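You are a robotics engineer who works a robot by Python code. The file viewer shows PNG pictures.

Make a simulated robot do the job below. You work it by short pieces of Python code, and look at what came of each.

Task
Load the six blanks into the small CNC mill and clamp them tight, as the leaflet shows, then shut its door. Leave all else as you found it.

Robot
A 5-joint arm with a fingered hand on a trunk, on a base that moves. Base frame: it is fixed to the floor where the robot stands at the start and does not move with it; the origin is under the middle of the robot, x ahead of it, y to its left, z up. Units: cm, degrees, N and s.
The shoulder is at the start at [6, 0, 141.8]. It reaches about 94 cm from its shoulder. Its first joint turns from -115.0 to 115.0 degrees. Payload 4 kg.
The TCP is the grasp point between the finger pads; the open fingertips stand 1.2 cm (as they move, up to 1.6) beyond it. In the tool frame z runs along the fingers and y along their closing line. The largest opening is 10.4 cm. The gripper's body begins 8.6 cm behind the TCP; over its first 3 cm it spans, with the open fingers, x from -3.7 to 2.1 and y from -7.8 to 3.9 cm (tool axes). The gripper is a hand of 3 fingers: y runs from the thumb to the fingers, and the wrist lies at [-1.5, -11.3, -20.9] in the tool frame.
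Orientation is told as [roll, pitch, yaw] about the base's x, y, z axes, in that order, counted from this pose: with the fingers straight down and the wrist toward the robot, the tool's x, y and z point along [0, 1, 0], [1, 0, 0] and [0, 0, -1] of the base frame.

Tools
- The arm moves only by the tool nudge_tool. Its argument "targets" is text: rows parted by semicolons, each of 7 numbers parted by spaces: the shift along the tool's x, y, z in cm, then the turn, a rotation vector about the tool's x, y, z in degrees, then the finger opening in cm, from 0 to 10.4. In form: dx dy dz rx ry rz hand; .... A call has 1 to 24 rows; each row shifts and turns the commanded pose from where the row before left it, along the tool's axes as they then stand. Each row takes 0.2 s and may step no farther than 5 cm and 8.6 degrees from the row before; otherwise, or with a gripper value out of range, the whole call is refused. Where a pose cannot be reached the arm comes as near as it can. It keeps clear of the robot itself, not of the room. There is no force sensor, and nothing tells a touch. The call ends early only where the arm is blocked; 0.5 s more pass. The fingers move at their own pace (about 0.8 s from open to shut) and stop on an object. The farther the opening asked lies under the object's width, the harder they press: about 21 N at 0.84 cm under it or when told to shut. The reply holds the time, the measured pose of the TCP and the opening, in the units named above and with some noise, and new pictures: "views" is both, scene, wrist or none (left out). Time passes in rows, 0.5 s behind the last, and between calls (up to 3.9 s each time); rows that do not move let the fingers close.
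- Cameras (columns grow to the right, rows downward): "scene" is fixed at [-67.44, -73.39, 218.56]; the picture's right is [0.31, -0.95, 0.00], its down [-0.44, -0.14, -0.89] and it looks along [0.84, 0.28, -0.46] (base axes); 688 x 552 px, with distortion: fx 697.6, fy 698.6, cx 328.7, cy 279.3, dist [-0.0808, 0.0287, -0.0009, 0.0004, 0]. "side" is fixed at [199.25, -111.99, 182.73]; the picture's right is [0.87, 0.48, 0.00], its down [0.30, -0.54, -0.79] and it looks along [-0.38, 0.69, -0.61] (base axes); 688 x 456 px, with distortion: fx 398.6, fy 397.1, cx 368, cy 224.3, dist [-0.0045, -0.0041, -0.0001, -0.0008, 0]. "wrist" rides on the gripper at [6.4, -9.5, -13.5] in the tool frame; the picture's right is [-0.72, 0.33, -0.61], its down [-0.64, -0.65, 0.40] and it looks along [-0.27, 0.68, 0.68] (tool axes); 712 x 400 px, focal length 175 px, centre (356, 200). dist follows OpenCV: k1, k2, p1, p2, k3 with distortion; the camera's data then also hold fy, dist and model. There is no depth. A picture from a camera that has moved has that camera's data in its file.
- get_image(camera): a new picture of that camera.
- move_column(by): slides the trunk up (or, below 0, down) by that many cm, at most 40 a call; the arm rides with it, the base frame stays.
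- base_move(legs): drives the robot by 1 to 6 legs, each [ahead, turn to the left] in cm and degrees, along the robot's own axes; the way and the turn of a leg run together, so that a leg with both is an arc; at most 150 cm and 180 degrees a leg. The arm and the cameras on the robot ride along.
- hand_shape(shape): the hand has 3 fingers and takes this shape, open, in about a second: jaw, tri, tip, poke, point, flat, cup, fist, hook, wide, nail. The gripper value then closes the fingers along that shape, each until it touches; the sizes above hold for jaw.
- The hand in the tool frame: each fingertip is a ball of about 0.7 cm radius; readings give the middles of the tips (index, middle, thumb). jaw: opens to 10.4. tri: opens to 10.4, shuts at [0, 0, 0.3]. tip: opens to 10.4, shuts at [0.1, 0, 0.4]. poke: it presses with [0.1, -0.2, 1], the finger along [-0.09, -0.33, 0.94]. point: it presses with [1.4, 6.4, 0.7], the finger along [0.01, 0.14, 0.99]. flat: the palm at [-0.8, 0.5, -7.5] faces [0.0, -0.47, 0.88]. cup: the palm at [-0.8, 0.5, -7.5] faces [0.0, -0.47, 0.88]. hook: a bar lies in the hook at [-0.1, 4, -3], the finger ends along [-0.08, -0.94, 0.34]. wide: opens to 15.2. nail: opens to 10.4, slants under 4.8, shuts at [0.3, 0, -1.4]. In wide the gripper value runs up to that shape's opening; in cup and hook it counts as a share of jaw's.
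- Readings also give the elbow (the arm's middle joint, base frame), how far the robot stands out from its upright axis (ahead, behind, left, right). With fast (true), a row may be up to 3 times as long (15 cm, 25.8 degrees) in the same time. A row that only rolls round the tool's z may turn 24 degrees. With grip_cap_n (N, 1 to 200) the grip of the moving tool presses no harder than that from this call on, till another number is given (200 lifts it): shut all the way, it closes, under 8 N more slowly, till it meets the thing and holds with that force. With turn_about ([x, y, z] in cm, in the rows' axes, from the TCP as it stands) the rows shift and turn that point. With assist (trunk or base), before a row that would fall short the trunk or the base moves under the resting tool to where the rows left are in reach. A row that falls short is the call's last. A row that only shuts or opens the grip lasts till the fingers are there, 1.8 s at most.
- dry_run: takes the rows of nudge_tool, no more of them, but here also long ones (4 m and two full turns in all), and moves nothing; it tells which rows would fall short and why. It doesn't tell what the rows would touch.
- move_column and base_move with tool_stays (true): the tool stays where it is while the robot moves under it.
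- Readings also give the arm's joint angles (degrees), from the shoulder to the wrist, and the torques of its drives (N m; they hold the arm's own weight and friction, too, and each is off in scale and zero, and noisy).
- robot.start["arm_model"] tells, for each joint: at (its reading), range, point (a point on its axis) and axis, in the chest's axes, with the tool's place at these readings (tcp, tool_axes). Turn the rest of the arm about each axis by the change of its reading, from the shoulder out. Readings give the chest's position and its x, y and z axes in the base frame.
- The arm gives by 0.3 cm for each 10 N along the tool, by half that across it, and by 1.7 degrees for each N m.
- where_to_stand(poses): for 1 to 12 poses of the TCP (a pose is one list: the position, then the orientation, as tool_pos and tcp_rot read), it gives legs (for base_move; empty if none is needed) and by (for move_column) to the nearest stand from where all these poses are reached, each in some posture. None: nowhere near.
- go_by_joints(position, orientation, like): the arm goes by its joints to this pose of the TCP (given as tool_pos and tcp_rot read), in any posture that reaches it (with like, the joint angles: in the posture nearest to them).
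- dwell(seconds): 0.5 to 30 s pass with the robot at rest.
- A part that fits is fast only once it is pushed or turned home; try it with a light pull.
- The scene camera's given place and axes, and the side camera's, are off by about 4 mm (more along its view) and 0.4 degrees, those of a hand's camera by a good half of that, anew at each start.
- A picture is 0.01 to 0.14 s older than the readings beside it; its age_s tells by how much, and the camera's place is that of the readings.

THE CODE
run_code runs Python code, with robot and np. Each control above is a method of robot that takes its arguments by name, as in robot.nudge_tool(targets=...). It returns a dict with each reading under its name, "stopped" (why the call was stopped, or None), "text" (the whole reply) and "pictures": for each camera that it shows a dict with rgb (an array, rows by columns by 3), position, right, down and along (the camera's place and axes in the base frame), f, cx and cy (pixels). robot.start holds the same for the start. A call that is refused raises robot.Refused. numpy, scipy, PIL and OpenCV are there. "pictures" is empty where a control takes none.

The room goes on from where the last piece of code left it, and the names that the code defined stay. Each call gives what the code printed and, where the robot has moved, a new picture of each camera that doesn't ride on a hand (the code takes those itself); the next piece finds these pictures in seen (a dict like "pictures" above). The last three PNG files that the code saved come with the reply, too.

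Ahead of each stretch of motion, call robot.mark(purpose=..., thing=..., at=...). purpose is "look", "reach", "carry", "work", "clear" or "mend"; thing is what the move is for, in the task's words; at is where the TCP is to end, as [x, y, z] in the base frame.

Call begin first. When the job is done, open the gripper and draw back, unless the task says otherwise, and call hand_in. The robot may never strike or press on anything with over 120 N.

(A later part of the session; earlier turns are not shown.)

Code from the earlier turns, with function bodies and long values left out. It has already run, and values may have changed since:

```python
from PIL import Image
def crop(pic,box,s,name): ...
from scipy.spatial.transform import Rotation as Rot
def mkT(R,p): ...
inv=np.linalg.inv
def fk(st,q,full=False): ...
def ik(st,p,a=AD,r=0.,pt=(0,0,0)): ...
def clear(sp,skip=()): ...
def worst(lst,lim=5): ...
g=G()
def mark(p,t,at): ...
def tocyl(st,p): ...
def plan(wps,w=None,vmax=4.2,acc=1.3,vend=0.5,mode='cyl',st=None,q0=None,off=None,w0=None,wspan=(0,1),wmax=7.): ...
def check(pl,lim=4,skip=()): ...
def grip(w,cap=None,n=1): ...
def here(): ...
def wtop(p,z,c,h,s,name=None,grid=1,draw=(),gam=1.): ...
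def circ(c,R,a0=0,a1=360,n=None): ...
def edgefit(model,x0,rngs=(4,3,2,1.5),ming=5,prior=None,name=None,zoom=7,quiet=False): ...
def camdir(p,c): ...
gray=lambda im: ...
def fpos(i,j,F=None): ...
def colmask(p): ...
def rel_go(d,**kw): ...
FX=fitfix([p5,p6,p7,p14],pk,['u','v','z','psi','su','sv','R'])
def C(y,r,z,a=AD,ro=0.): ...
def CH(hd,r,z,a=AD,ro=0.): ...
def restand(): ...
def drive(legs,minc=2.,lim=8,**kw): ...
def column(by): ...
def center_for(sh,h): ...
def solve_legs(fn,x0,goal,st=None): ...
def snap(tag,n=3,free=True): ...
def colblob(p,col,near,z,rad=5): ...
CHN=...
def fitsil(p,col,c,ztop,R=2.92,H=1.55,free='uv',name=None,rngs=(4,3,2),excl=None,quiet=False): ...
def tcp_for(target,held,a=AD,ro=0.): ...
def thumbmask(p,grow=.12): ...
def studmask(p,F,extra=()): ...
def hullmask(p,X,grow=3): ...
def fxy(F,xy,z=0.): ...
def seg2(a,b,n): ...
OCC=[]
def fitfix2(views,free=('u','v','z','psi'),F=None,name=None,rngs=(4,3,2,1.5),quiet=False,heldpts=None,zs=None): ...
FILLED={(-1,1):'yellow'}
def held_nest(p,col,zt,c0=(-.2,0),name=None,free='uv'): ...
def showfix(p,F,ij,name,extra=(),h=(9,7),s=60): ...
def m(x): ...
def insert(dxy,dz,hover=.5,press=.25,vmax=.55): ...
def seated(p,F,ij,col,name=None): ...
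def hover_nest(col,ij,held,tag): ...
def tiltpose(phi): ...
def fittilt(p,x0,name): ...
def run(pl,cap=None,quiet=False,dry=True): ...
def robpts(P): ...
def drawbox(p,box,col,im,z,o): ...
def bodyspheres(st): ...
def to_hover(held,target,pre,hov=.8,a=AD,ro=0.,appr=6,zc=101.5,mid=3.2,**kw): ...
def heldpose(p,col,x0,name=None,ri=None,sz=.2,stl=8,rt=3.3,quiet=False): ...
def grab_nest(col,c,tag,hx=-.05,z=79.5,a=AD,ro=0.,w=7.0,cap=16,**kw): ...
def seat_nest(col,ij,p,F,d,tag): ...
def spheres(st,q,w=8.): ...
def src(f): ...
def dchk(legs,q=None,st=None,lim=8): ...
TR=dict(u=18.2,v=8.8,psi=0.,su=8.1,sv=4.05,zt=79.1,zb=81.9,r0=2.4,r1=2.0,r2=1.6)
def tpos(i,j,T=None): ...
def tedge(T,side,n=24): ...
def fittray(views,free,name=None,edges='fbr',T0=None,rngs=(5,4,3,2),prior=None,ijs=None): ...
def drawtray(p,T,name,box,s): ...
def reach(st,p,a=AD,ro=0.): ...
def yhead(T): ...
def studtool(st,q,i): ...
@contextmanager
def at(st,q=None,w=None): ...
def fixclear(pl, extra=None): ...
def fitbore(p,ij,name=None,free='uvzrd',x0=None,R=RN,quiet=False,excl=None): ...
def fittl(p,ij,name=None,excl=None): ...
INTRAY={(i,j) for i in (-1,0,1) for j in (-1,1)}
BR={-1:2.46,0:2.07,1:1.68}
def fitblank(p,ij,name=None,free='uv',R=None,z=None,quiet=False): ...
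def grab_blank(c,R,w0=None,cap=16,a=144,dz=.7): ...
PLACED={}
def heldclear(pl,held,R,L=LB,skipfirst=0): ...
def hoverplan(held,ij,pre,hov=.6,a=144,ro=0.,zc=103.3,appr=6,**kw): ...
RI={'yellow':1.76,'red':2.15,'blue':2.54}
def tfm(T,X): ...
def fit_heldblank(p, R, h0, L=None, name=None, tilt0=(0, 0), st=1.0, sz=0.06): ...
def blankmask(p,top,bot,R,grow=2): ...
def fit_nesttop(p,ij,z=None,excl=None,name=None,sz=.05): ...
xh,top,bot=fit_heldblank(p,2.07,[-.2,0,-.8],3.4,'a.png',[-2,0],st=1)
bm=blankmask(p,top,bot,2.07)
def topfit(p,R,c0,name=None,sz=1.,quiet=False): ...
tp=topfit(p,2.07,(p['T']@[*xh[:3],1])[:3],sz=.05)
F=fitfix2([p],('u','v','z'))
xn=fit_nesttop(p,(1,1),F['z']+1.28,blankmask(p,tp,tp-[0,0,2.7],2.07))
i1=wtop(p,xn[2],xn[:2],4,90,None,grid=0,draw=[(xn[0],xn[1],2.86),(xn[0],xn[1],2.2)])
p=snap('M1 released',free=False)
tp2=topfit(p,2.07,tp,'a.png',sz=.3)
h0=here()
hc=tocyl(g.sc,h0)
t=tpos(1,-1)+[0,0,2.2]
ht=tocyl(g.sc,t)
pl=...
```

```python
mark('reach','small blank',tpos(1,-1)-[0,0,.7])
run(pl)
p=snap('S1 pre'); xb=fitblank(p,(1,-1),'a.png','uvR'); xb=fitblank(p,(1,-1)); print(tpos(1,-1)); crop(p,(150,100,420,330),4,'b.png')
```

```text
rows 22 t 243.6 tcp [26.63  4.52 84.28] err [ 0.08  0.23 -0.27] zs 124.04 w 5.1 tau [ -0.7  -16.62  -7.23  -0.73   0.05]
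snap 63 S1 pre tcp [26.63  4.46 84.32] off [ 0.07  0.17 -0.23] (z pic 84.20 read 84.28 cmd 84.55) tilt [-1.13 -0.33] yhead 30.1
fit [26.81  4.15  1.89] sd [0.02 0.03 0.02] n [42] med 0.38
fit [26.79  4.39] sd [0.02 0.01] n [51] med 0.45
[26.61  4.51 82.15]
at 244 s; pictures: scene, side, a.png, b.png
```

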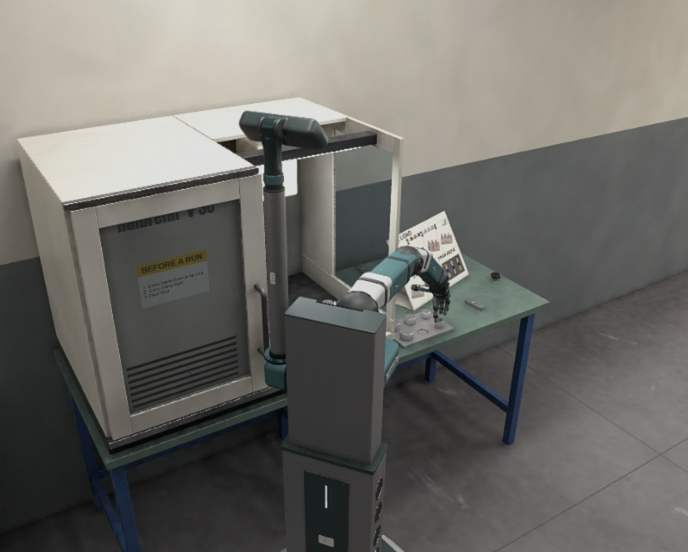

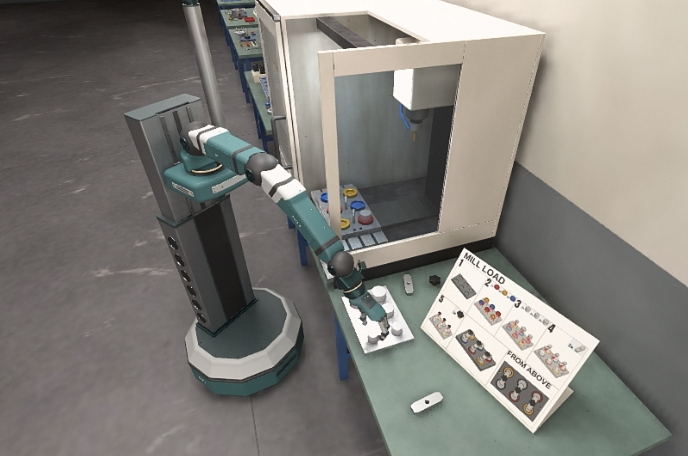

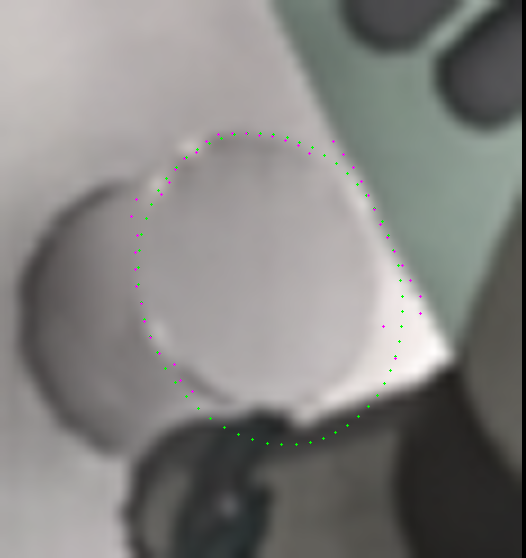

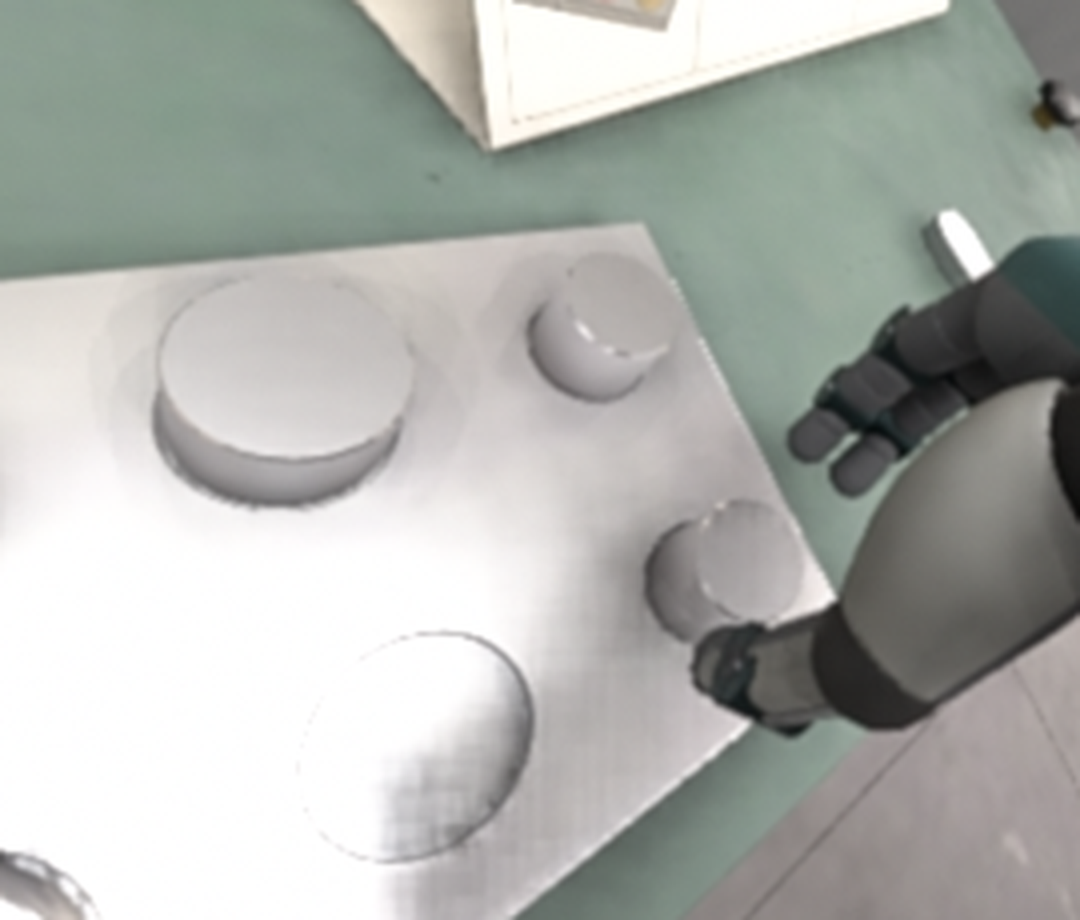

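```python
def fitblank(p,ij,name=None,free='uv',R=None,z=None,quiet=False,rngs=(1.8,1.5,1.2),c=None):
    c=tpos(*ij) if c is None else c; a=camdir(p,c); x0=np.array([c[0],c[1],z or c[2],R or BR[ij[0]]]); idx=[i for i,k in enumerate('uvzR') if k in free]; p['mask']=thumbmask(p)
    def m(y):
        x=x0.copy(); x[idx]=y
        return [(p,circ(x[:3],x[3],0,354,60),dict(ming=3)),(p,circ([x[0],x[1],TR['zt']],x[3]+.06,a-70,a+70,24),dict(ming=5))]
    x0[idx]=edgefit(m,x0[idx],rngs=rngs,name=name,zoom=9,quiet=quiet); p.pop('mask'); return x0
xb=fitblank(p,(1,-1),'a.png')
assert np.linalg.norm(xb[:2]-tpos(1,-1)[:2])<.25
grab_blank(xb,1.68)
pg=snap('S1 gripped',free=False); print(g.tips.tolist()); xg=fitblank(pg,(1,-1),'b.png'); held=(inv(pg['T'])@[*xg[:3],1])[:3]; print('held',held)
```

```text
fit [26.63  4.43] sd [0.02 0.02] n [51, 21] med 0.49
rows 3 t 244.5 tcp [26.52  4.59 81.33] err [-0.02  0.23 -0.35] zs 124.04 w 5.1 tau [ -0.53 -16.83  -6.79  -0.77   0.  ]
grip w 2.52 tips [[0.62, 1.94, 0.39], [-1.25, 1.95, 0.4], [0.03, -2.14, 0.26]] tcp [26.5   4.6  81.32] err [-0.03  0.23 -0.36] tau [ -0.47 -16.78  -6.99  -0.66   0.01] None
snap 64 S1 gripped tcp [26.49  4.68 81.38] off [-0.05  0.31 -0.3 ] (z pic 81.41 read 81.32 cmd 81.68) tilt [-0.92 -0.11] yhead 30.2
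[[0.62, 1.94, 0.39], [-1.25, 1.95, 0.4], [0.03, -2.14, 0.26]]
fit [26.49  4.47] sd [0.01 0.01] n [29, 16] med 0.23
held [-0.17 -0.11 -0.77]
at 246 s; pictures: scene, side, a.png, b.png
```

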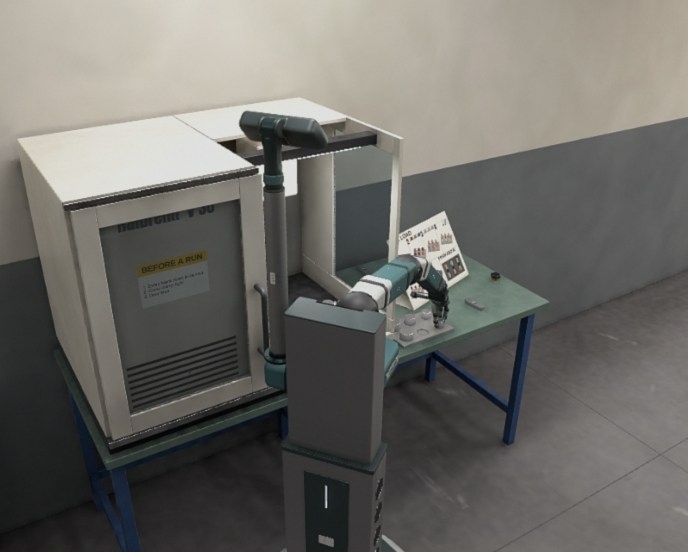

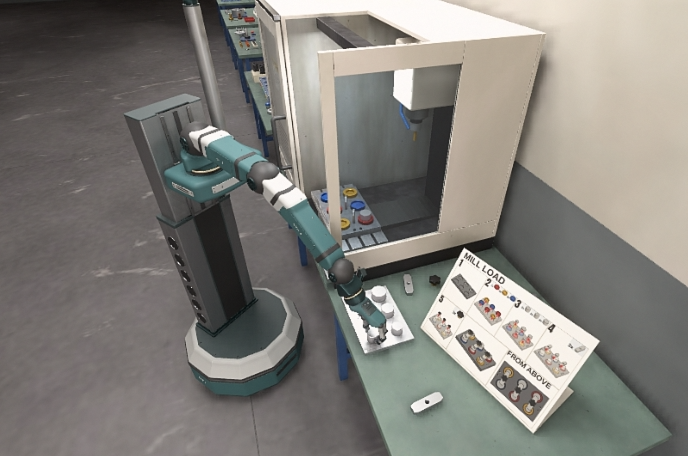

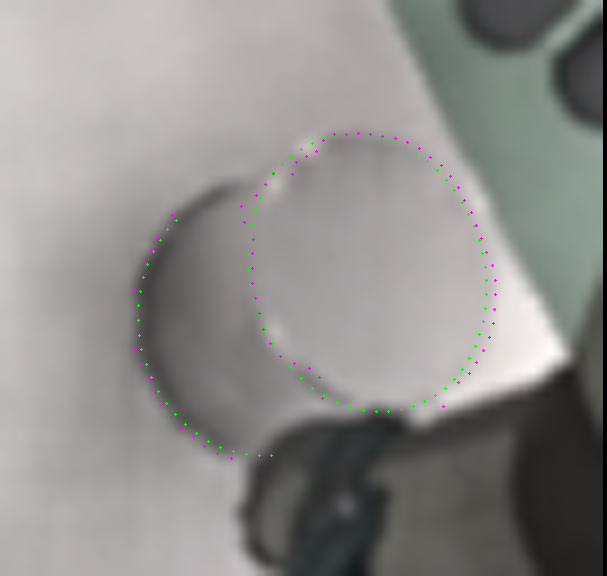

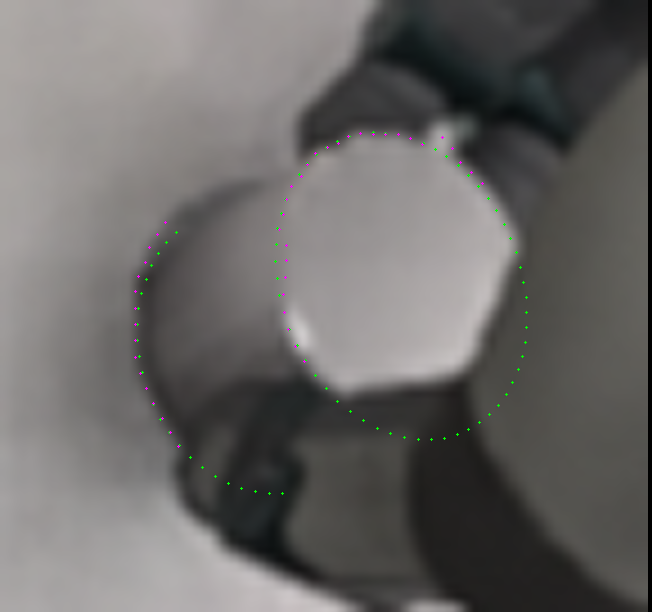

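```python
LB=3.4; INTRAY.discard((1,-1)); NPOS={(1,1):np.array([-15.6,16.7]),(1,-1):np.array([-15.45,7.3])}
def hoverplan(held,ij,pre,hov=.5,a=144,ro=0.,zc=103.3,appr=6,**kw):
    c=fpos(*ij)+[0,.08,0]
    if ij in NPOS: c[:2]=NPOS[ij]
    t=tcp_for(c+[0,0,1.28+hov+LB],held,a,ro); ht=tocyl(g.sc,t)
    mid=[C(ht[0],ht[1]-appr,zc,a,ro),C(ht[0],ht[1]-.4,zc-1.1,a,ro)] if ij[1]==1 else []
    return plan(list(pre)+mid+[(t[0],t[1],t[2]+2,a,ro),(*t,a,ro)],**kw)
def measure_blank(tag,ij,R,held,pg):
    p=snap(tag+' hover'); print(g.tips.tolist())
    up=pg['T'][:3,:3].T@[0,0,-1.]; tilt0=np.degrees([-up[1],up[0]])
    xh,top,bot=fit_heldblank(p,R,held,LB,'a.png',tilt0+[-1,0],st=1.2); bm=blankmask(p,top,bot,R)
    OCC[:]=[(lambda F,ij_=k,r=r: np.vstack([circ(fpos(*ij_,F)+[0,0,z],r+.1,0,350,36) for z in (1.2,3.9)])) for k,r in PLACED.items()]
    F=fitfix2([p],('u','v','z')); zf=F['z'] if abs(F['z']-92.4)<.25 and abs(F['u']-FX['u'])<.6 else 92.4
    xn=fit_nesttop(p,ij,(zf+92.4)/2+1.28,bm,'b.png'); d=bot-xn[:3]; print('top',top,'bot',bot,'bot - nest',d)
    wtop(p,xn[2],xn[:2],4,100,'c.png',grid=0,draw=[(xn[0],xn[1],2.86),(xn[0],xn[1],RI[FILLED[ij]]+.05)]); return p,xh,xn,d
h0=here(); g.off=np.array([0,.2,-.2])
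pl=hoverplan(held,(1,-1),[(*(h0+[0,0,2]),144,0),(*(h0+[-.1,-.2,5.3]),144,0),C(-8.5,66,89.5,144),C(-9.5,52,94,144),C(-3,40.5,98,144),C(12,38.8,100,144),C(22,43,100,144)],acc=1.0)
print(len(pl['ws']),check(pl,6,('plate','bench')),fixclear(pl),heldclear(pl,held,1.68,LB))
assert all(v[0]>2 for v in check(pl,6,('plate','bench')).values()) and fixclear(pl)[0]>.2 and heldclear(pl,held,1.68,LB)[0]>.6
mark('carry','small blank',fpos(1,-1)+[0,0,3.1])
run(pl)
p,xh,xn,d=measure_blank('S1',(1,-1),1.68,held,pg)
```

```text
22 {'rwall': (4.4, 'cam', 6), 'post': (4.1, 'cam', 6)} (1.55, 'fing', 1, 21) (2.62, 'stud1', 21)
rows 22 t 250.6 tcp [-15.56   7.35  96.69] err [-0.    0.08 -0.32] zs 124.04 w 2.46 tau [ -0.34 -10.57  -3.56  -0.85   0.02]
snap 65 S1 hover tcp [-15.6    7.37  96.82] off [-0.05  0.1  -0.19] (z pic 96.78 read 96.69 cmd 97.01) tilt [-0.57 -0.79] yhead 60.9
[[0.56, 1.84, 0.43], [-1.1, 1.86, 0.39], [0.03, -2.14, 0.26]]
fit [-0.09 -0.54 -1.21 -1.62  6.72  3.4 ] sd [0.04 0.08 0.11 0.61 0.41 0.03] n [22, 18, 34] med 0.18
fix {'u': 49.11, 'v': 12.11, 'z': 92.79}
fit [-15.49   7.31  93.69   1.82] sd [0.02 0.02 0.05 0.  ] n [36, 10, 0] med 0.11
top [-15.77   6.87  98.04] bot [-16.1    7.1   94.66] bot - nest [-0.61 -0.21  0.97]
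at 251 s; pictures: scene, side, a.png, b.png, c.png
```

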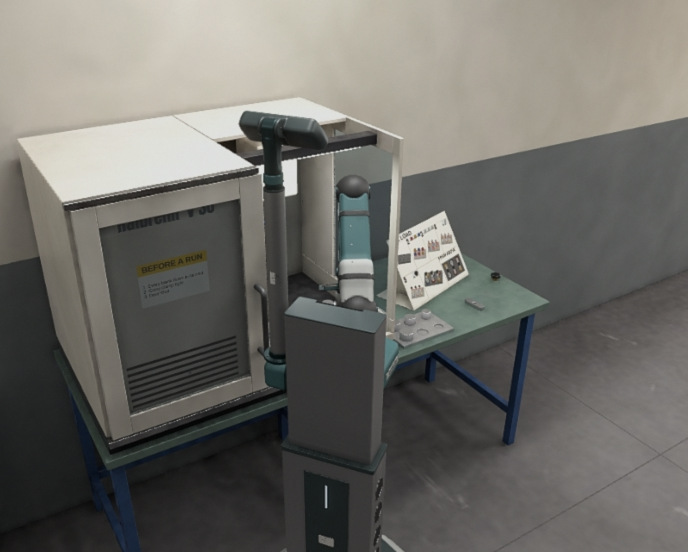

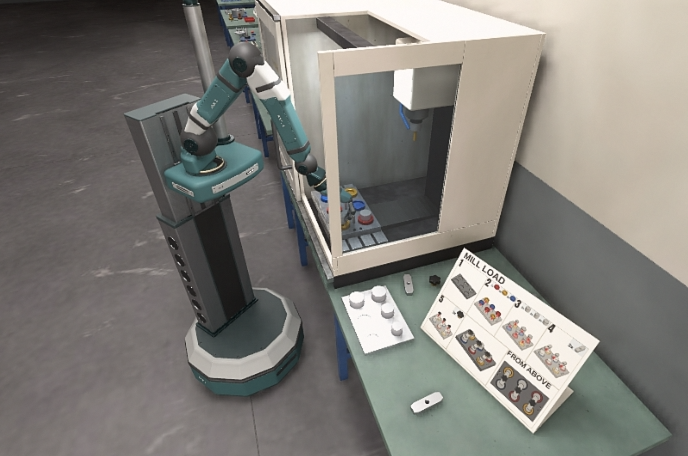

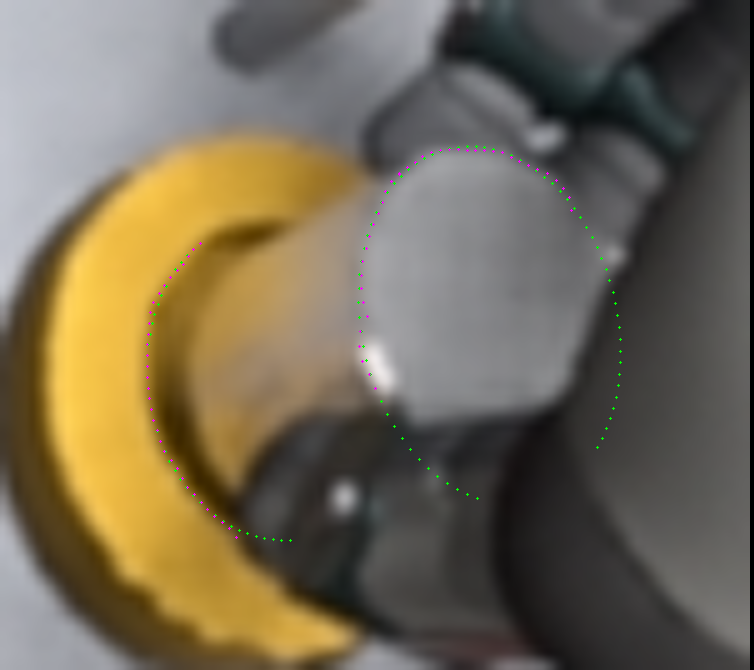

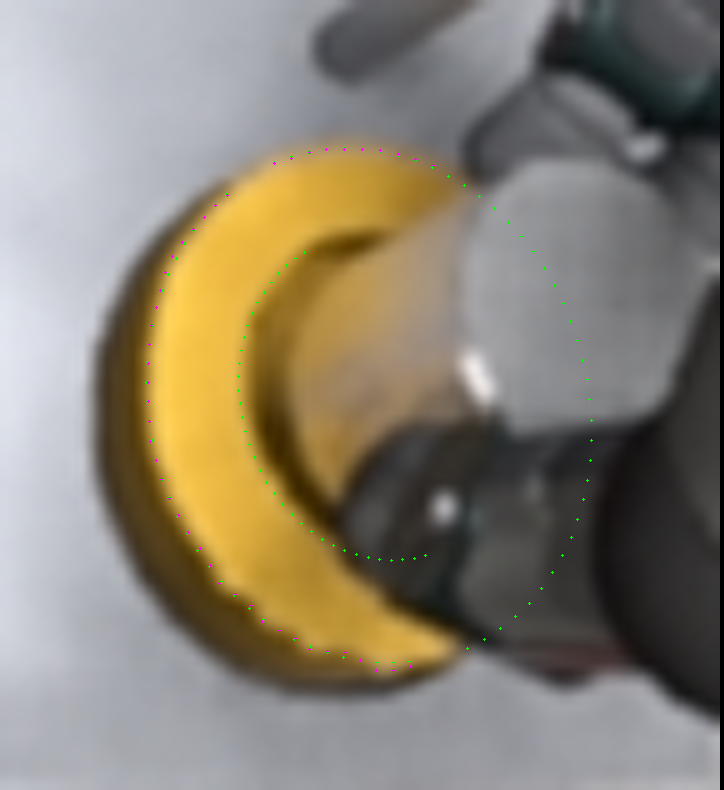

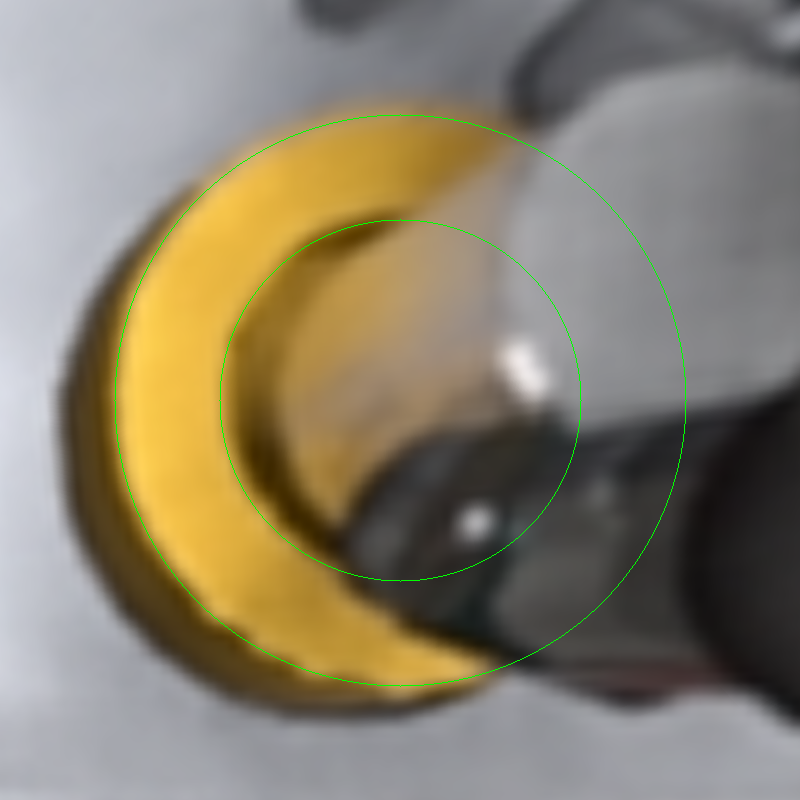

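```python
def fit_heldblank(p,R,h0,L=None,name=None,tilt0=(0,0),st=1.0,sz=.04,chan=None):
    p['mask']=thumbmask(p); ex=studmask(p,FX)
    def parts(x): return p['T']@mkT(Rot.from_rotvec([x[3],x[4],0],degrees=True).as_matrix(),x[:3])
    def m(x):
        Tm=parts(x)
        return [(p,tfm(Tm,circ([0,0,0.03],R-.02,15,190,44)),dict(ming=3,excl=ex,rng=2.5)),(p,tfm(Tm,circ([0,0,0.03],R-.05,-110,15,30)),dict(ming=3,excl=ex,rng=2)),
                (p,tfm(Tm,circ([0,0,x[5]],R,-125,18,40)),dict(ming=2,excl=ex,chan=chan or gray,sign=-1))]
    pr=lambda x:np.array([(x[2]-h0[2])/sz,(x[3]-tilt0[0])/st,(x[4]-tilt0[1])/st,(x[5]-(L or 3.5))/(.03 if L else 1.)])*.4
    x=edgefit(m,[*h0,*tilt0,L or 3.5],rngs=(3,3,2,1.5),prior=pr,name=name,zoom=10); p.pop('mask')
    Tm=parts(x); return x,Tm[:3,3],(Tm@[0,0,x[5],1])[:3]
print(gray,CHN)
xh,top,bot=fit_heldblank(p,1.68,held,LB,'a.png',[-1.5,0],st=1.2); print(top,bot,bot-xn[:3])
```

```text
<function <lambda> at 0x7f8f20f0dc60> {'blue': <function <lambda> at 0x7f8f20f0d8a0>, 'red': <function <lambda> at 0x7f8f20f0d760>, 'yellow': <function <lambda> at 0x7f8f20f0d580>}
fit [-0.24 -0.21 -0.8  -1.71  5.57  3.64] sd [0.03 0.06 0.07 0.84 0.68 0.1 ] n [23, 19, 34] med 0.16
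[-15.48   7.07  97.62] [-15.77   7.29  94.  ] [-0.28 -0.02  0.31]
at 251 s; pictures: a.png
```

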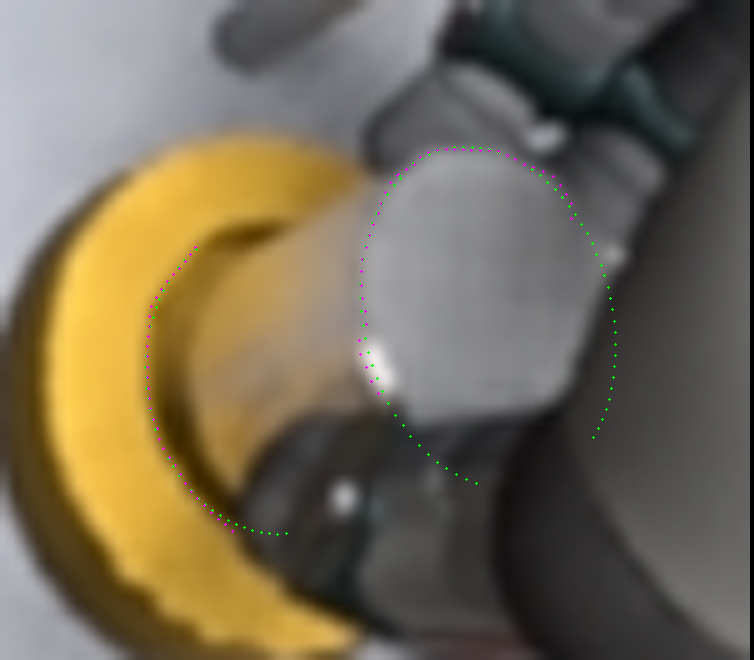

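```python
def fit_heldblank(p,R,h0,L=None,name=None,tilt0=(0,0),st=1.0,sz=.04,chan=None):
    p['mask']=thumbmask(p); ex=studmask(p,FX)
    def parts(x): return p['T']@mkT(Rot.from_rotvec([x[3],x[4],0],degrees=True).as_matrix(),x[:3])
    def m(x):
        Tm=parts(x)
        return [(p,tfm(Tm,circ([0,0,0.03],R-.02,15,190,44)),dict(ming=3,excl=ex,rng=2.5)),(p,tfm(Tm,circ([0,0,0.03],R-.05,-110,15,30)),dict(ming=3,excl=ex,rng=2)),
                (p,tfm(Tm,circ([0,0,x[5]],R,-125,18,40)),dict(ming=2,excl=ex,chan=chan or gray,sign=1))]
    pr=lambda x:np.array([(x[2]-h0[2])/sz,(x[3]-tilt0[0])/st,(x[4]-tilt0[1])/st,(x[5]-(L or 3.5))/(.03 if L else 1.)])*.4
    x=edgefit(m,[*h0,*tilt0,L or 3.5],rngs=(3,3,2,1.5),prior=pr,name=name,zoom=10); p.pop('mask')
    Tm=parts(x); return x,Tm[:3,3],(Tm@[0,0,x[5],1])[:3]
xh,top,bot=fit_heldblank(p,1.68,held,LB,'a.png',[-1.5,0],st=1.2); print(top,bot,bot-xn[:3])
xh,top,bot=fit_heldblank(p,1.68,held,LB,'b.png',[-1.5,0],st=1.2,chan=lambda I:I[...,2].astype(float)); print(top,bot,bot-xn[:3])
```

```text
fit [-0.33 -0.09 -0.76 -1.78 -0.98  3.38] sd [0.02 0.04 0.05 0.77 0.43 0.06] n [22, 19, 26] med 0.14
[-15.34   7.14  97.57] [-15.28   7.16  94.2 ] [ 0.22 -0.16  0.51]
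fit [-0.33 -0.09 -0.76 -1.77 -0.97  3.38] sd [0.02 0.04 0.05 0.76 0.44 0.05] n [22, 19, 26] med 0.15
[-15.34   7.14  97.58] [-15.28   7.15  94.2 ] [ 0.22 -0.16  0.51]
at 251 s; pictures: a.png, b.png
```

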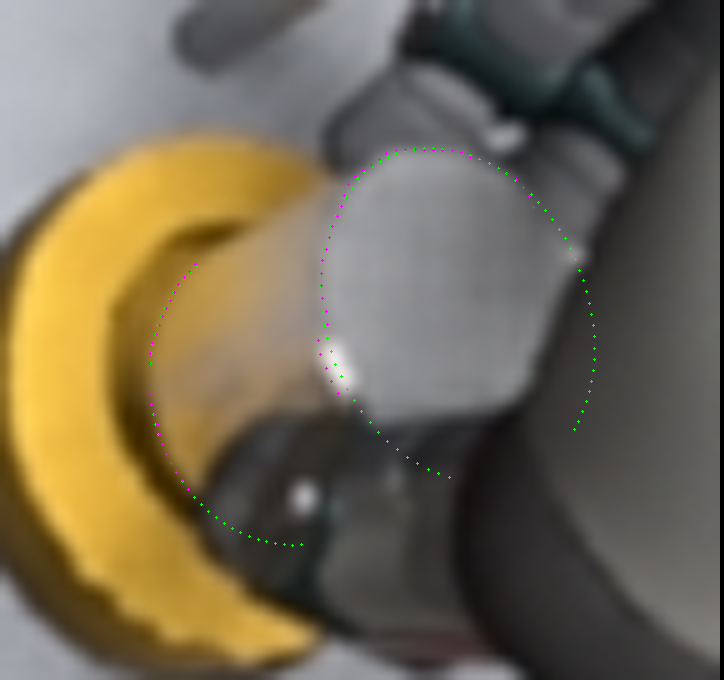

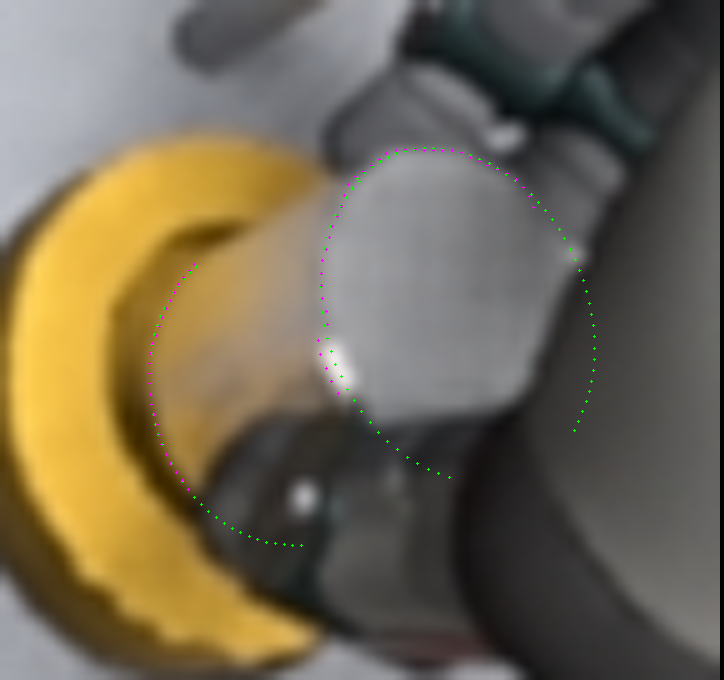

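```python
def seat_blank(tag,ij,R,xh,xn,d):
    insert(-d[:2],d[2]+.7,hover=d[2],press=0,vmax=.42)
    p=snap(tag+' in',free=False); print(g.tips.tolist())
    tp=topfit(p,R,(p['T']@[*xh[:3],1])[:3],'b.png',sz=.04); print('in hand',(inv(p['T'])@[*tp,1])[:3],'was',xh[:3])
    x2=fit_nesttop(p,ij,xn[2],blankmask(p,tp,tp-[0,0,2.7],R)); print('top - nest',tp-x2[:3])
    wtop(p,x2[2],x2[:2],4,90,'a.png',grid=0,draw=[(x2[0],x2[1],2.86),(x2[0],x2[1],R+.12)]); return p,tp
d=bot-xn[:3]; p,tp=seat_blank('S1',(1,-1),1.68,xh,xn,d)
```

```text
rows 4 t 251.7 tcp [-15.73   7.47  95.79] err [ 0.04  0.03 -0.01] zs 124.05 w 2.46 tau [-1.79 -9.34 -3.16 -0.57  0.  ]
snap 66 S1 in tcp [-15.74   7.55  95.76] off [ 0.03  0.12 -0.04] (z pic 95.75 read 95.79 cmd 95.80) tilt [-0.5  -0.48] yhead 61.3
[[0.68, 1.63, 0.36], [-1.1, 1.86, 0.39], [0.03, -2.14, 0.26]]
fit [-15.51   7.3   96.52] sd [0.03 0.02 0.04] n [38] med 0.20
in hand [-0.32 -0.12 -0.76] was [-0.33 -0.09 -0.76]
fit [-15.46   7.3   93.69   1.82] sd [0.02 0.02 0.05 0.  ] n [32, 9, 0] med 0.15
top - nest [-0.05 -0.    2.83]
at 252 s; pictures: scene, side, b.png, a.png
```

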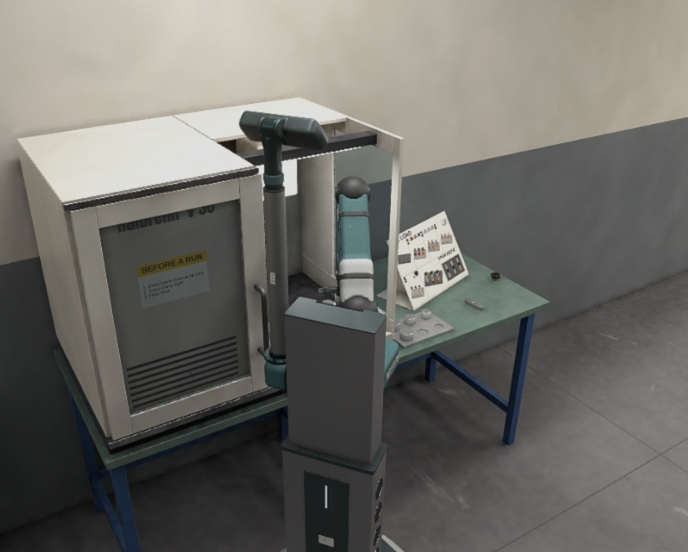

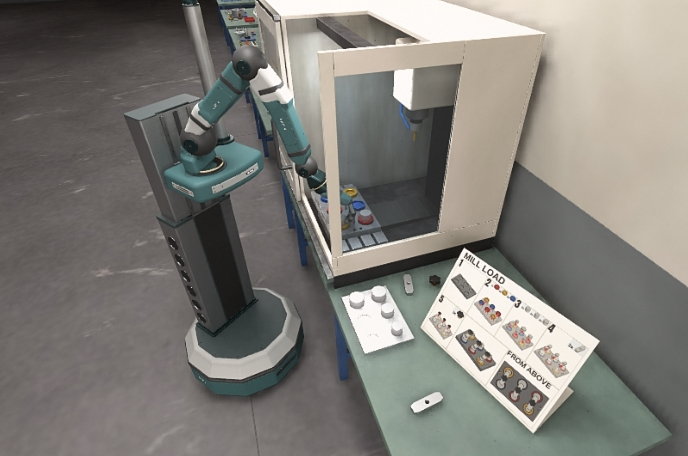

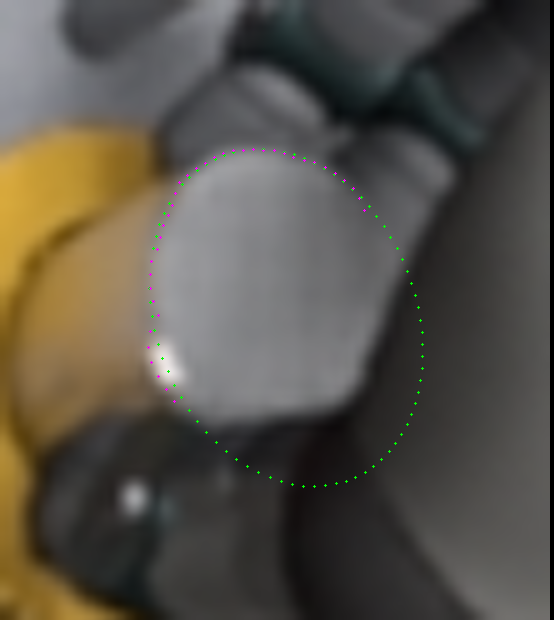

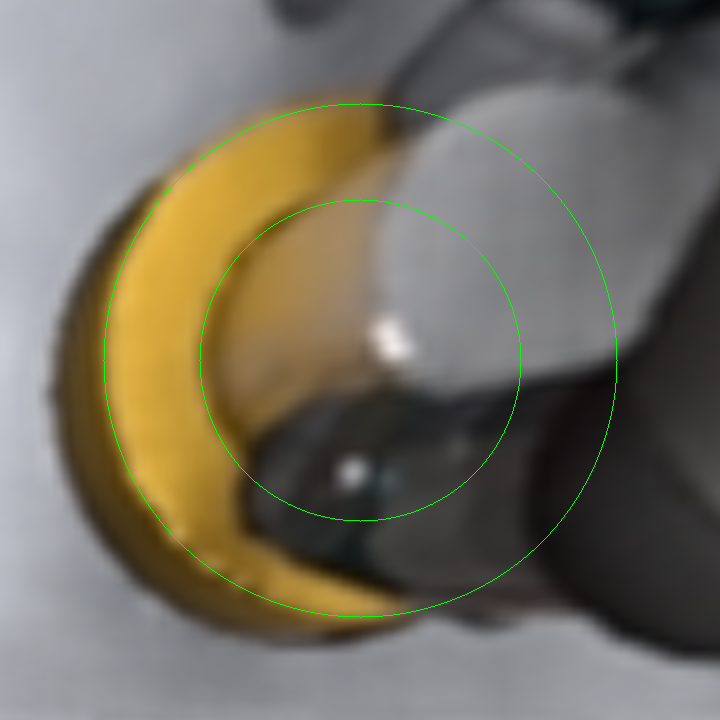

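```python
mark('clear','small blank',here()+[0,-1,5])
g.hold=None; grip(4.3)
p2=snap('S1 released',free=False); tp2=topfit(p2,1.68,tp,'a.png',sz=.3); print('moved',tp2-tp); PLACED[(1,-1)]=1.68
Image.fromarray(np.hstack([np.array(Image.fromarray(v['rgb'][190:290,290:380]).resize((720,800),Image.BICUBIC)) for v in (p,p2)])).save('b.png')
OCC[:]=[(lambda F,ij_=k,r=r: np.vstack([circ(fpos(*ij_,F)+[0,0,z],r+.1,0,350,36) for z in (1.2,3.9)])) for k,r in PLACED.items()]
for v in (p,p2):
    xm=topfit(v,2.07,np.array([-15.6,16.7,96.3]),'c.png',sz=.5)
print(fittl(p2,(1,-1)))
```

```text
grip w 4.58 tips [[0.7, 3.42, 0.38], [-1.09, 2.85, 0.33], [0.02, -3.06, 0.24]] tcp [-15.7    7.58  95.62] err [ 0.07  0.15 -0.18] tau [ -1.39 -10.16  -2.8   -0.19  -0.06] None
snap 67 S1 released tcp [-15.71   7.62  95.52] off [ 0.06  0.19 -0.27] (z pic 95.47 read 95.62 cmd 95.80) tilt [-0.54 -0.69] yhead 61.1
fit [-15.52   7.15  96.26] sd [0.1  0.07 0.15] n [43] med 0.19
moved [-0.01 -0.15 -0.26]
fit [-15.89  16.07  96.69] sd [0.04 0.07 0.06] n [80] med 0.12
fit [-15.93  16.01  96.65] sd [0.05 0.06 0.06] n [80] med 0.14
fit [-16.32   6.61  95.54  -9.05  -2.62] sd [0.73 0.57 1.52 5.57 2.41] n [10, 18] med 0.10
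[-16.32   6.61  95.54  -9.05  -2.62]
at 253 s; pictures: scene, side, a.png, b.png, c.png
```

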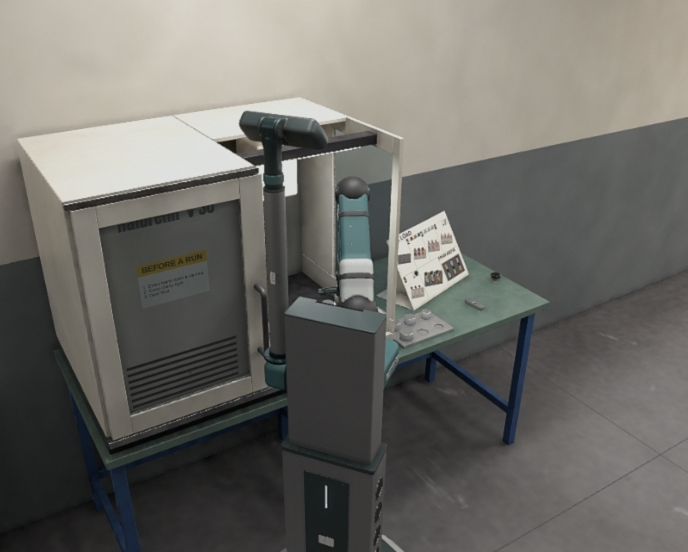

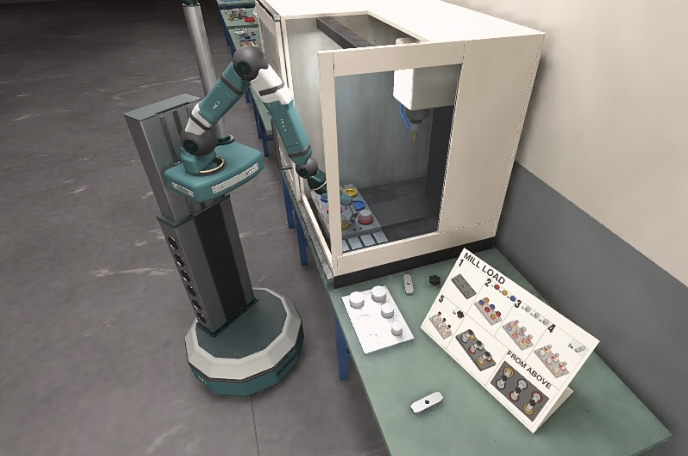

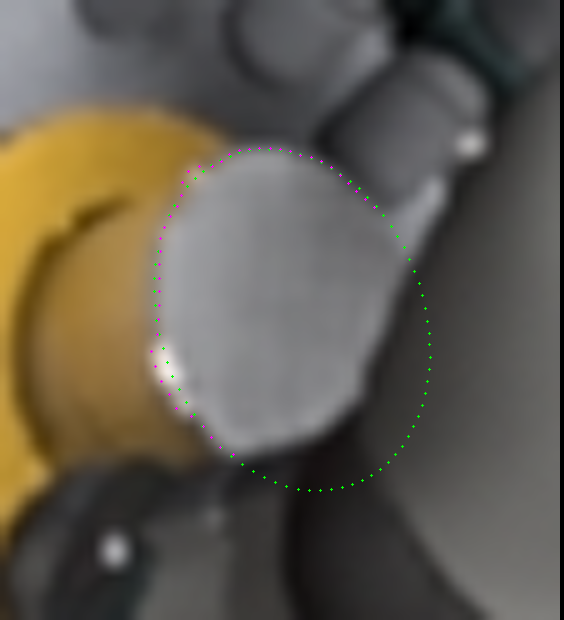

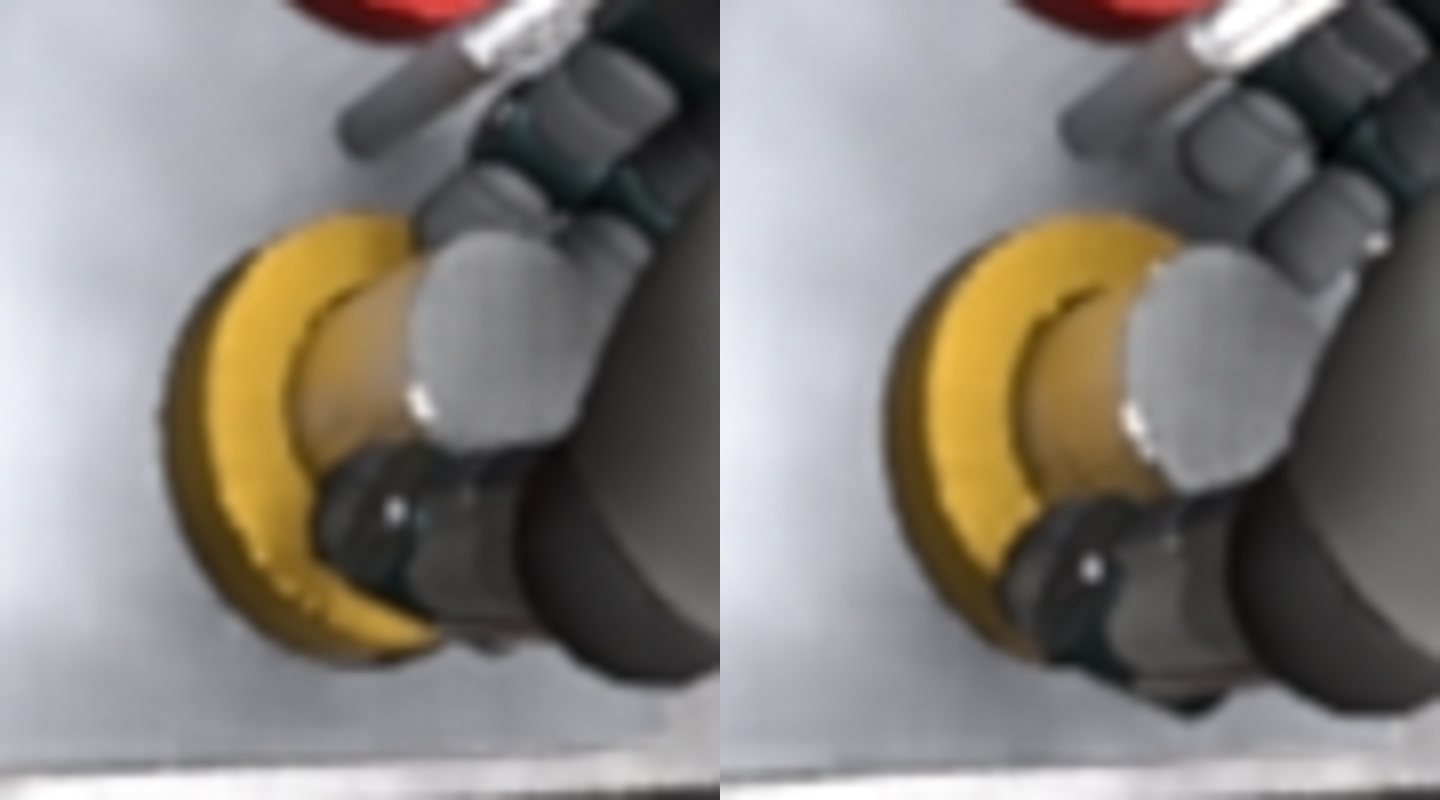

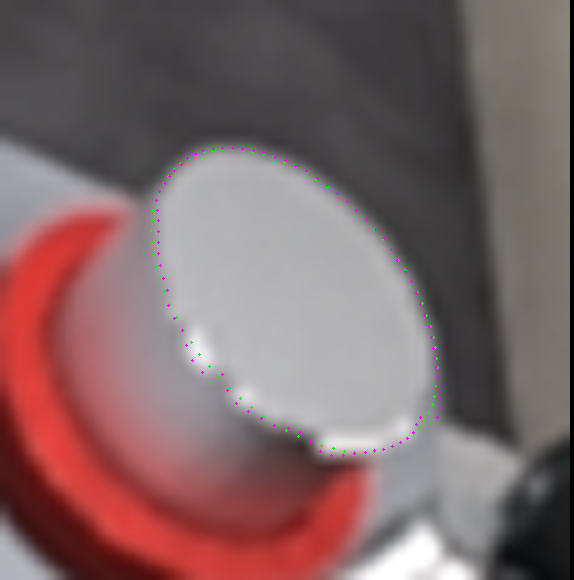

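```python
def studline(st,q,i):
    Ti=inv(fk(st,q)); return [(Ti@[*(fpos(i,0)+[0,0,z]),1])[:3].round(1).tolist() for z in (3.,6.3)]
for (su_,sv_,h) in [(14,-46,45),(14,-43,45),(16,-42,45),(12,-42,45)]:
    st=np.array([*center_for((su_,sv_),h),124.]); print('---',su_,sv_)
    for ij,src_,phi in [((0,1),(-1,1),0),((-1,1),(1,1),0),((-1,-1),(-1,-1),0),((0,-1),(0,1),0),((0,-1),(0,1),6),((0,-1),(0,1),-6)]:
        a,ro=tiltpose(phi) if phi else (144,0)
        try:
            q=ik(st,fpos(*ij)+[0,0,3.9],a,ro,pt=[-.15,0,-.8]); qp=ik(st,tpos(*src_),a,ro,pt=[-.15,0,-.8])
            print(ij,phi,'q3 %.0f'%q[2],'yh %.1f'%yhead(fk(st,q)),studline(st,q,ij[0]),worst([clear(spheres(st,q,6),('plate',))],6),'| pick',worst([clear(spheres(st,qp,6.5),('bench',))],6))
        except Exception as e: print(ij,e)
```

```text
--- 14 -46
(0, 1) 0 q3 62 yh 120.9 [[2.3, -4.1, 0.2], [2.3, -4.1, -3.1]] {'post': (4.3, 'fore', 0)} | pick {'rwall': (1.7, 'cam', 0), 'post': (1.9, 'cam', 0)}
(-1, 1) 0 q3 33 yh 127.0 [[2.7, -3.8, 0.2], [2.7, -3.8, -3.1]] {} | pick {'leaf': (4.4, 'fing', 0)}
(-1, -1) 0 q3 69 yh 131.4 [[-3.3, 3.6, 0.0], [-3.3, 3.5, -3.3]] {} | pick {'rwall': (4.8, 'cam', 0), 'post': (4.4, 'cam', 0)}
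(0, -1) 0 q3 87 yh 125.1 [[-2.8, 3.9, 0.0], [-2.8, 3.8, -3.3]] {} | pick {}
(0, -1) 6 q3 89 yh 116.8 [[-2.3, 4.2, -0.1], [-2.0, 4.2, -3.4]] {} | pick {}
(0, -1) -6 q3 88 yh 133.5 [[-3.3, 3.5, 0.4], [-3.6, 3.5, -2.8]] {} | pick {}
--- 14 -43
(0, 1) 0 q3 71 yh 122.2 [[2.3, -4.0, 0.2], [2.3, -4.1, -3.1]] {'rwall': (5.4, 'fore', 0), 'post': (3.4, 'fore', 0)} | pick {'rwall': (1.7, 'cam', 0), 'post': (1.9, 'cam', 0)}
(-1, 1) 0 q3 48 yh 128.3 [[2.8, -3.7, 0.2], [2.8, -3.8, -3.1]] {} | pick {'leaf': (4.5, 'fing', 0)}
(-1, -1) 0 q3 76 yh 133.1 [[-3.4, 3.5, 0.0], [-3.4, 3.4, -3.3]] {} | pick {'rwall': (4.8, 'cam', 0), 'post': (4.4, 'cam', 0)}
(0, -1) 0 q3 93 yh 126.7 [[-2.9, 3.8, 0.0], [-2.9, 3.8, -3.3]] {} | pick {}
(0, -1) 6 q3 95 yh 118.3 [[-2.4, 4.2, -0.1], [-2.1, 4.2, -3.4]] {} | pick {}
(0, -1) -6 q3 94 yh 135.1 [[-3.4, 3.4, 0.4], [-3.7, 3.4, -2.8]] {} | pick {}
--- 16 -42
(0, 1) 0 q3 70 yh 123.9 [[2.5, -3.9, 0.2], [2.5, -4.0, -3.1]] {'rwall': (4.5, 'fore', 0), 'post': (2.6, 'fore', 0)} | pick {'rwall': (2.1, 'cam', 0), 'post': (2.3, 'cam', 0)}
(-1, 1) 0 q3 46 yh 129.9 [[2.9, -3.6, 0.2], [2.9, -3.7, -3.1]] {} | pick {'leaf': (4.4, 'fing', 0)}
(-1, -1) 0 q3 74 yh 134.8 [[-3.5, 3.4, 0.0], [-3.5, 3.3, -3.3]] {} | pick {'rwall': (5.3, 'cam', 0), 'post': (4.9, 'cam', 0)}
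(0, -1) 0 q3 92 yh 128.6 [[-3.1, 3.7, 0.0], [-3.1, 3.7, -3.3]] {} | pick {}
(0, -1) 6 q3 94 yh 120.3 [[-2.6, 4.1, -0.2], [-2.2, 4.1, -3.4]] {} | pick {}
(0, -1) -6 q3 93 yh 137.0 [[-3.5, 3.2, 0.5], [-3.8, 3.2, -2.8]] {} | pick {}
--- 12 -42
(0, 1) 0 q3 77 yh 121.2 [[2.3, -4.0, 0.2], [2.3, -4.1, -3.1]] {'rwall': (5.6, 'fore', 0), 'post': (3.6, 'fore', 0)} | pick {'rwall': (1.3, 'cam', 0), 'post': (1.5, 'cam', 0)}
(-1, 1) 0 q3 58 yh 127.6 [[2.7, -3.8, 0.2], [2.7, -3.8, -3.1]] {} | pick {'leaf': (4.5, 'fing', 0)}
(-1, -1) 0 q3 82 yh 132.4 [[-3.3, 3.5, 0.0], [-3.3, 3.5, -3.3]] {} | pick {'rwall': (4.3, 'cam', 0), 'post': (3.9, 'cam', 0)}
(0, -1) 0 q3 98 yh 125.7 [[-2.9, 3.9, 0.0], [-2.9, 3.8, -3.3]] {} | pick {}
(0, -1) 6 q3 100 yh 117.4 [[-2.4, 4.2, -0.1], [-2.0, 4.2, -3.4]] {} | pick {}
(0, -1) -6 q3 99 yh 134.1 [[-3.3, 3.4, 0.4], [-3.7, 3.4, -2.8]] {} | pick {}
at 253 s; pictures: none, as the robot has not moved
```

```python
h0=here(); hc=tocyl(g.sc,h0)
plx=plan([(*(h0+[.15,-.15,2.5]),144,0),C(hc[0]-.7,hc[1]-2,100.5,144),C(hc[0]-2,38.5,102,144)],w=6.5,wspan=(.5,1))
print(len(plx['ws']),check(plx,6,('plate',)),fixclear(plx),hc)
goalR=center_for((15,-44),58)
for l1,l3 in [(0,10),(3,10),(6,10),(3,20),(3,30),(6,25)]:
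    legs=solve_legs(lambda x:[[l1,x[0]],[x[1],0],[l3,x[2]]],[-55,45,75],goalR); print(np.round(legs,1).tolist(),dchk(legs,plx['qs'][-1]))
legs=solve_legs(lambda x:[[2,x[0]],[x[1],x[2]]],[-90,55,100],goalR); print(np.round(legs,1).tolist(),dchk(legs,plx['qs'][-1]))
```

```text
7 {} (0.23, 'fing', 1, 0) [np.float64(26.248423955710052), np.float64(47.733294583816075), np.float64(95.52304947929358)]
[[0.0, -53.8], [47.3, 0.0], [10.0, 75.0]] {'post': (4.9, 'fing', 2), 'handle': (6.3, 'chest', 7), 'rwall': (6.9, 'fing', 2)}
[[3.0, -55.3], [44.6, 0.0], [10.0, 76.5]] {'post': (4.1, 'fing', 2), 'handle': (6.2, 'chest', 6), 'rwall': (6.2, 'fing', 2)}
[[6.0, -56.9], [42.0, 0.0], [10.0, 78.0]] {'post': (3.5, 'fing', 2), 'handle': (6.2, 'chest', 5), 'rwall': (5.5, 'fing', 2)}
[[3.0, -62.3], [37.1, 0.0], [20.0, 83.4]] {'post': (4.4, 'fing', 1), 'handle': (6.3, 'chest', 5), 'rwall': (6.2, 'fing', 2)}
[[3.0, -70.3], [29.7, 0.0], [30.0, 91.4]] {'post': (4.3, 'fing', 1), 'handle': (6.3, 'chest', 4), 'rwall': (6.5, 'fing', 1)}
[[6.0, -68.2], [30.8, 0.0], [25.0, 89.3]] {'post': (3.8, 'fing', 1), 'handle': (6.2, 'chest', 4), 'rwall': (5.8, 'fing', 2)}
[[2.0, -116.3], [68.6, 137.5]] {'rwall': (7.3, 'fing', 0), 'post': (4.9, 'fing', 0), 'handle': (6.5, 'chest', 3)}
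at 253 s; pictures: none, as the robot has not moved
```

```python
run(plx)
p=snap('after S1'); crop(p,(100,20,420,280),4,'a.png')
mark('reach','large blank',tpos(-1,-1)-[0,0,.7])
legs=solve_legs(lambda x:[[3,x[0]],[x[1],0],[10,x[2]]],[-55,45,75],goalR); drive(legs); print(here(),tocyl(g.sc,here()))
p=snap('stand R2'); Image.fromarray(p['rgb']).resize((1424,800),Image.BICUBIC).save('b.png')
```

```text
rows 7 t 255.1 tcp [-18.77  -1.33 101.96] err [-0.02  0.11 -0.31] zs 124.04 w 6.42 tau [-0.29 -7.04 -3.83 -0.6  -0.03]
snap 68 after S1 tcp [-18.79  -1.15 102.06] off [-0.04  0.28 -0.22] (z pic 101.99 read 101.96 cmd 102.27) tilt [-0.45 -0.75] yhead 59.1
legs [[3.0, -55.3], [44.6, 0.0], [10.0, 76.5]] near {'post': (3.4, 'fing', 2), 'handle': (6.2, 'chest', 6), 'rwall': (5.5, 'fing', 2)}
stand [ 11.8  -50.36  55.99 124.01] shoulder [ 15.16 -45.38 124.01] d [-0.17  0.2  -0.21] dq [-0.25  1.   -0.32 -0.88  0.4 ]
[ 21.69  -7.64 102.19] [np.float64(24.19630805418501), np.float64(38.30698259367159), np.float64(102.19492727176969)]
snap 69 stand R2 tcp [ 21.59  -7.52 102.03] off [-0.09  0.12 -0.21] (z pic 101.94 read 101.97 cmd 102.24) tilt [-0.3 -0.8] yhead 77.9
at 264 s; pictures: scene, side, a.png, b.png
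```

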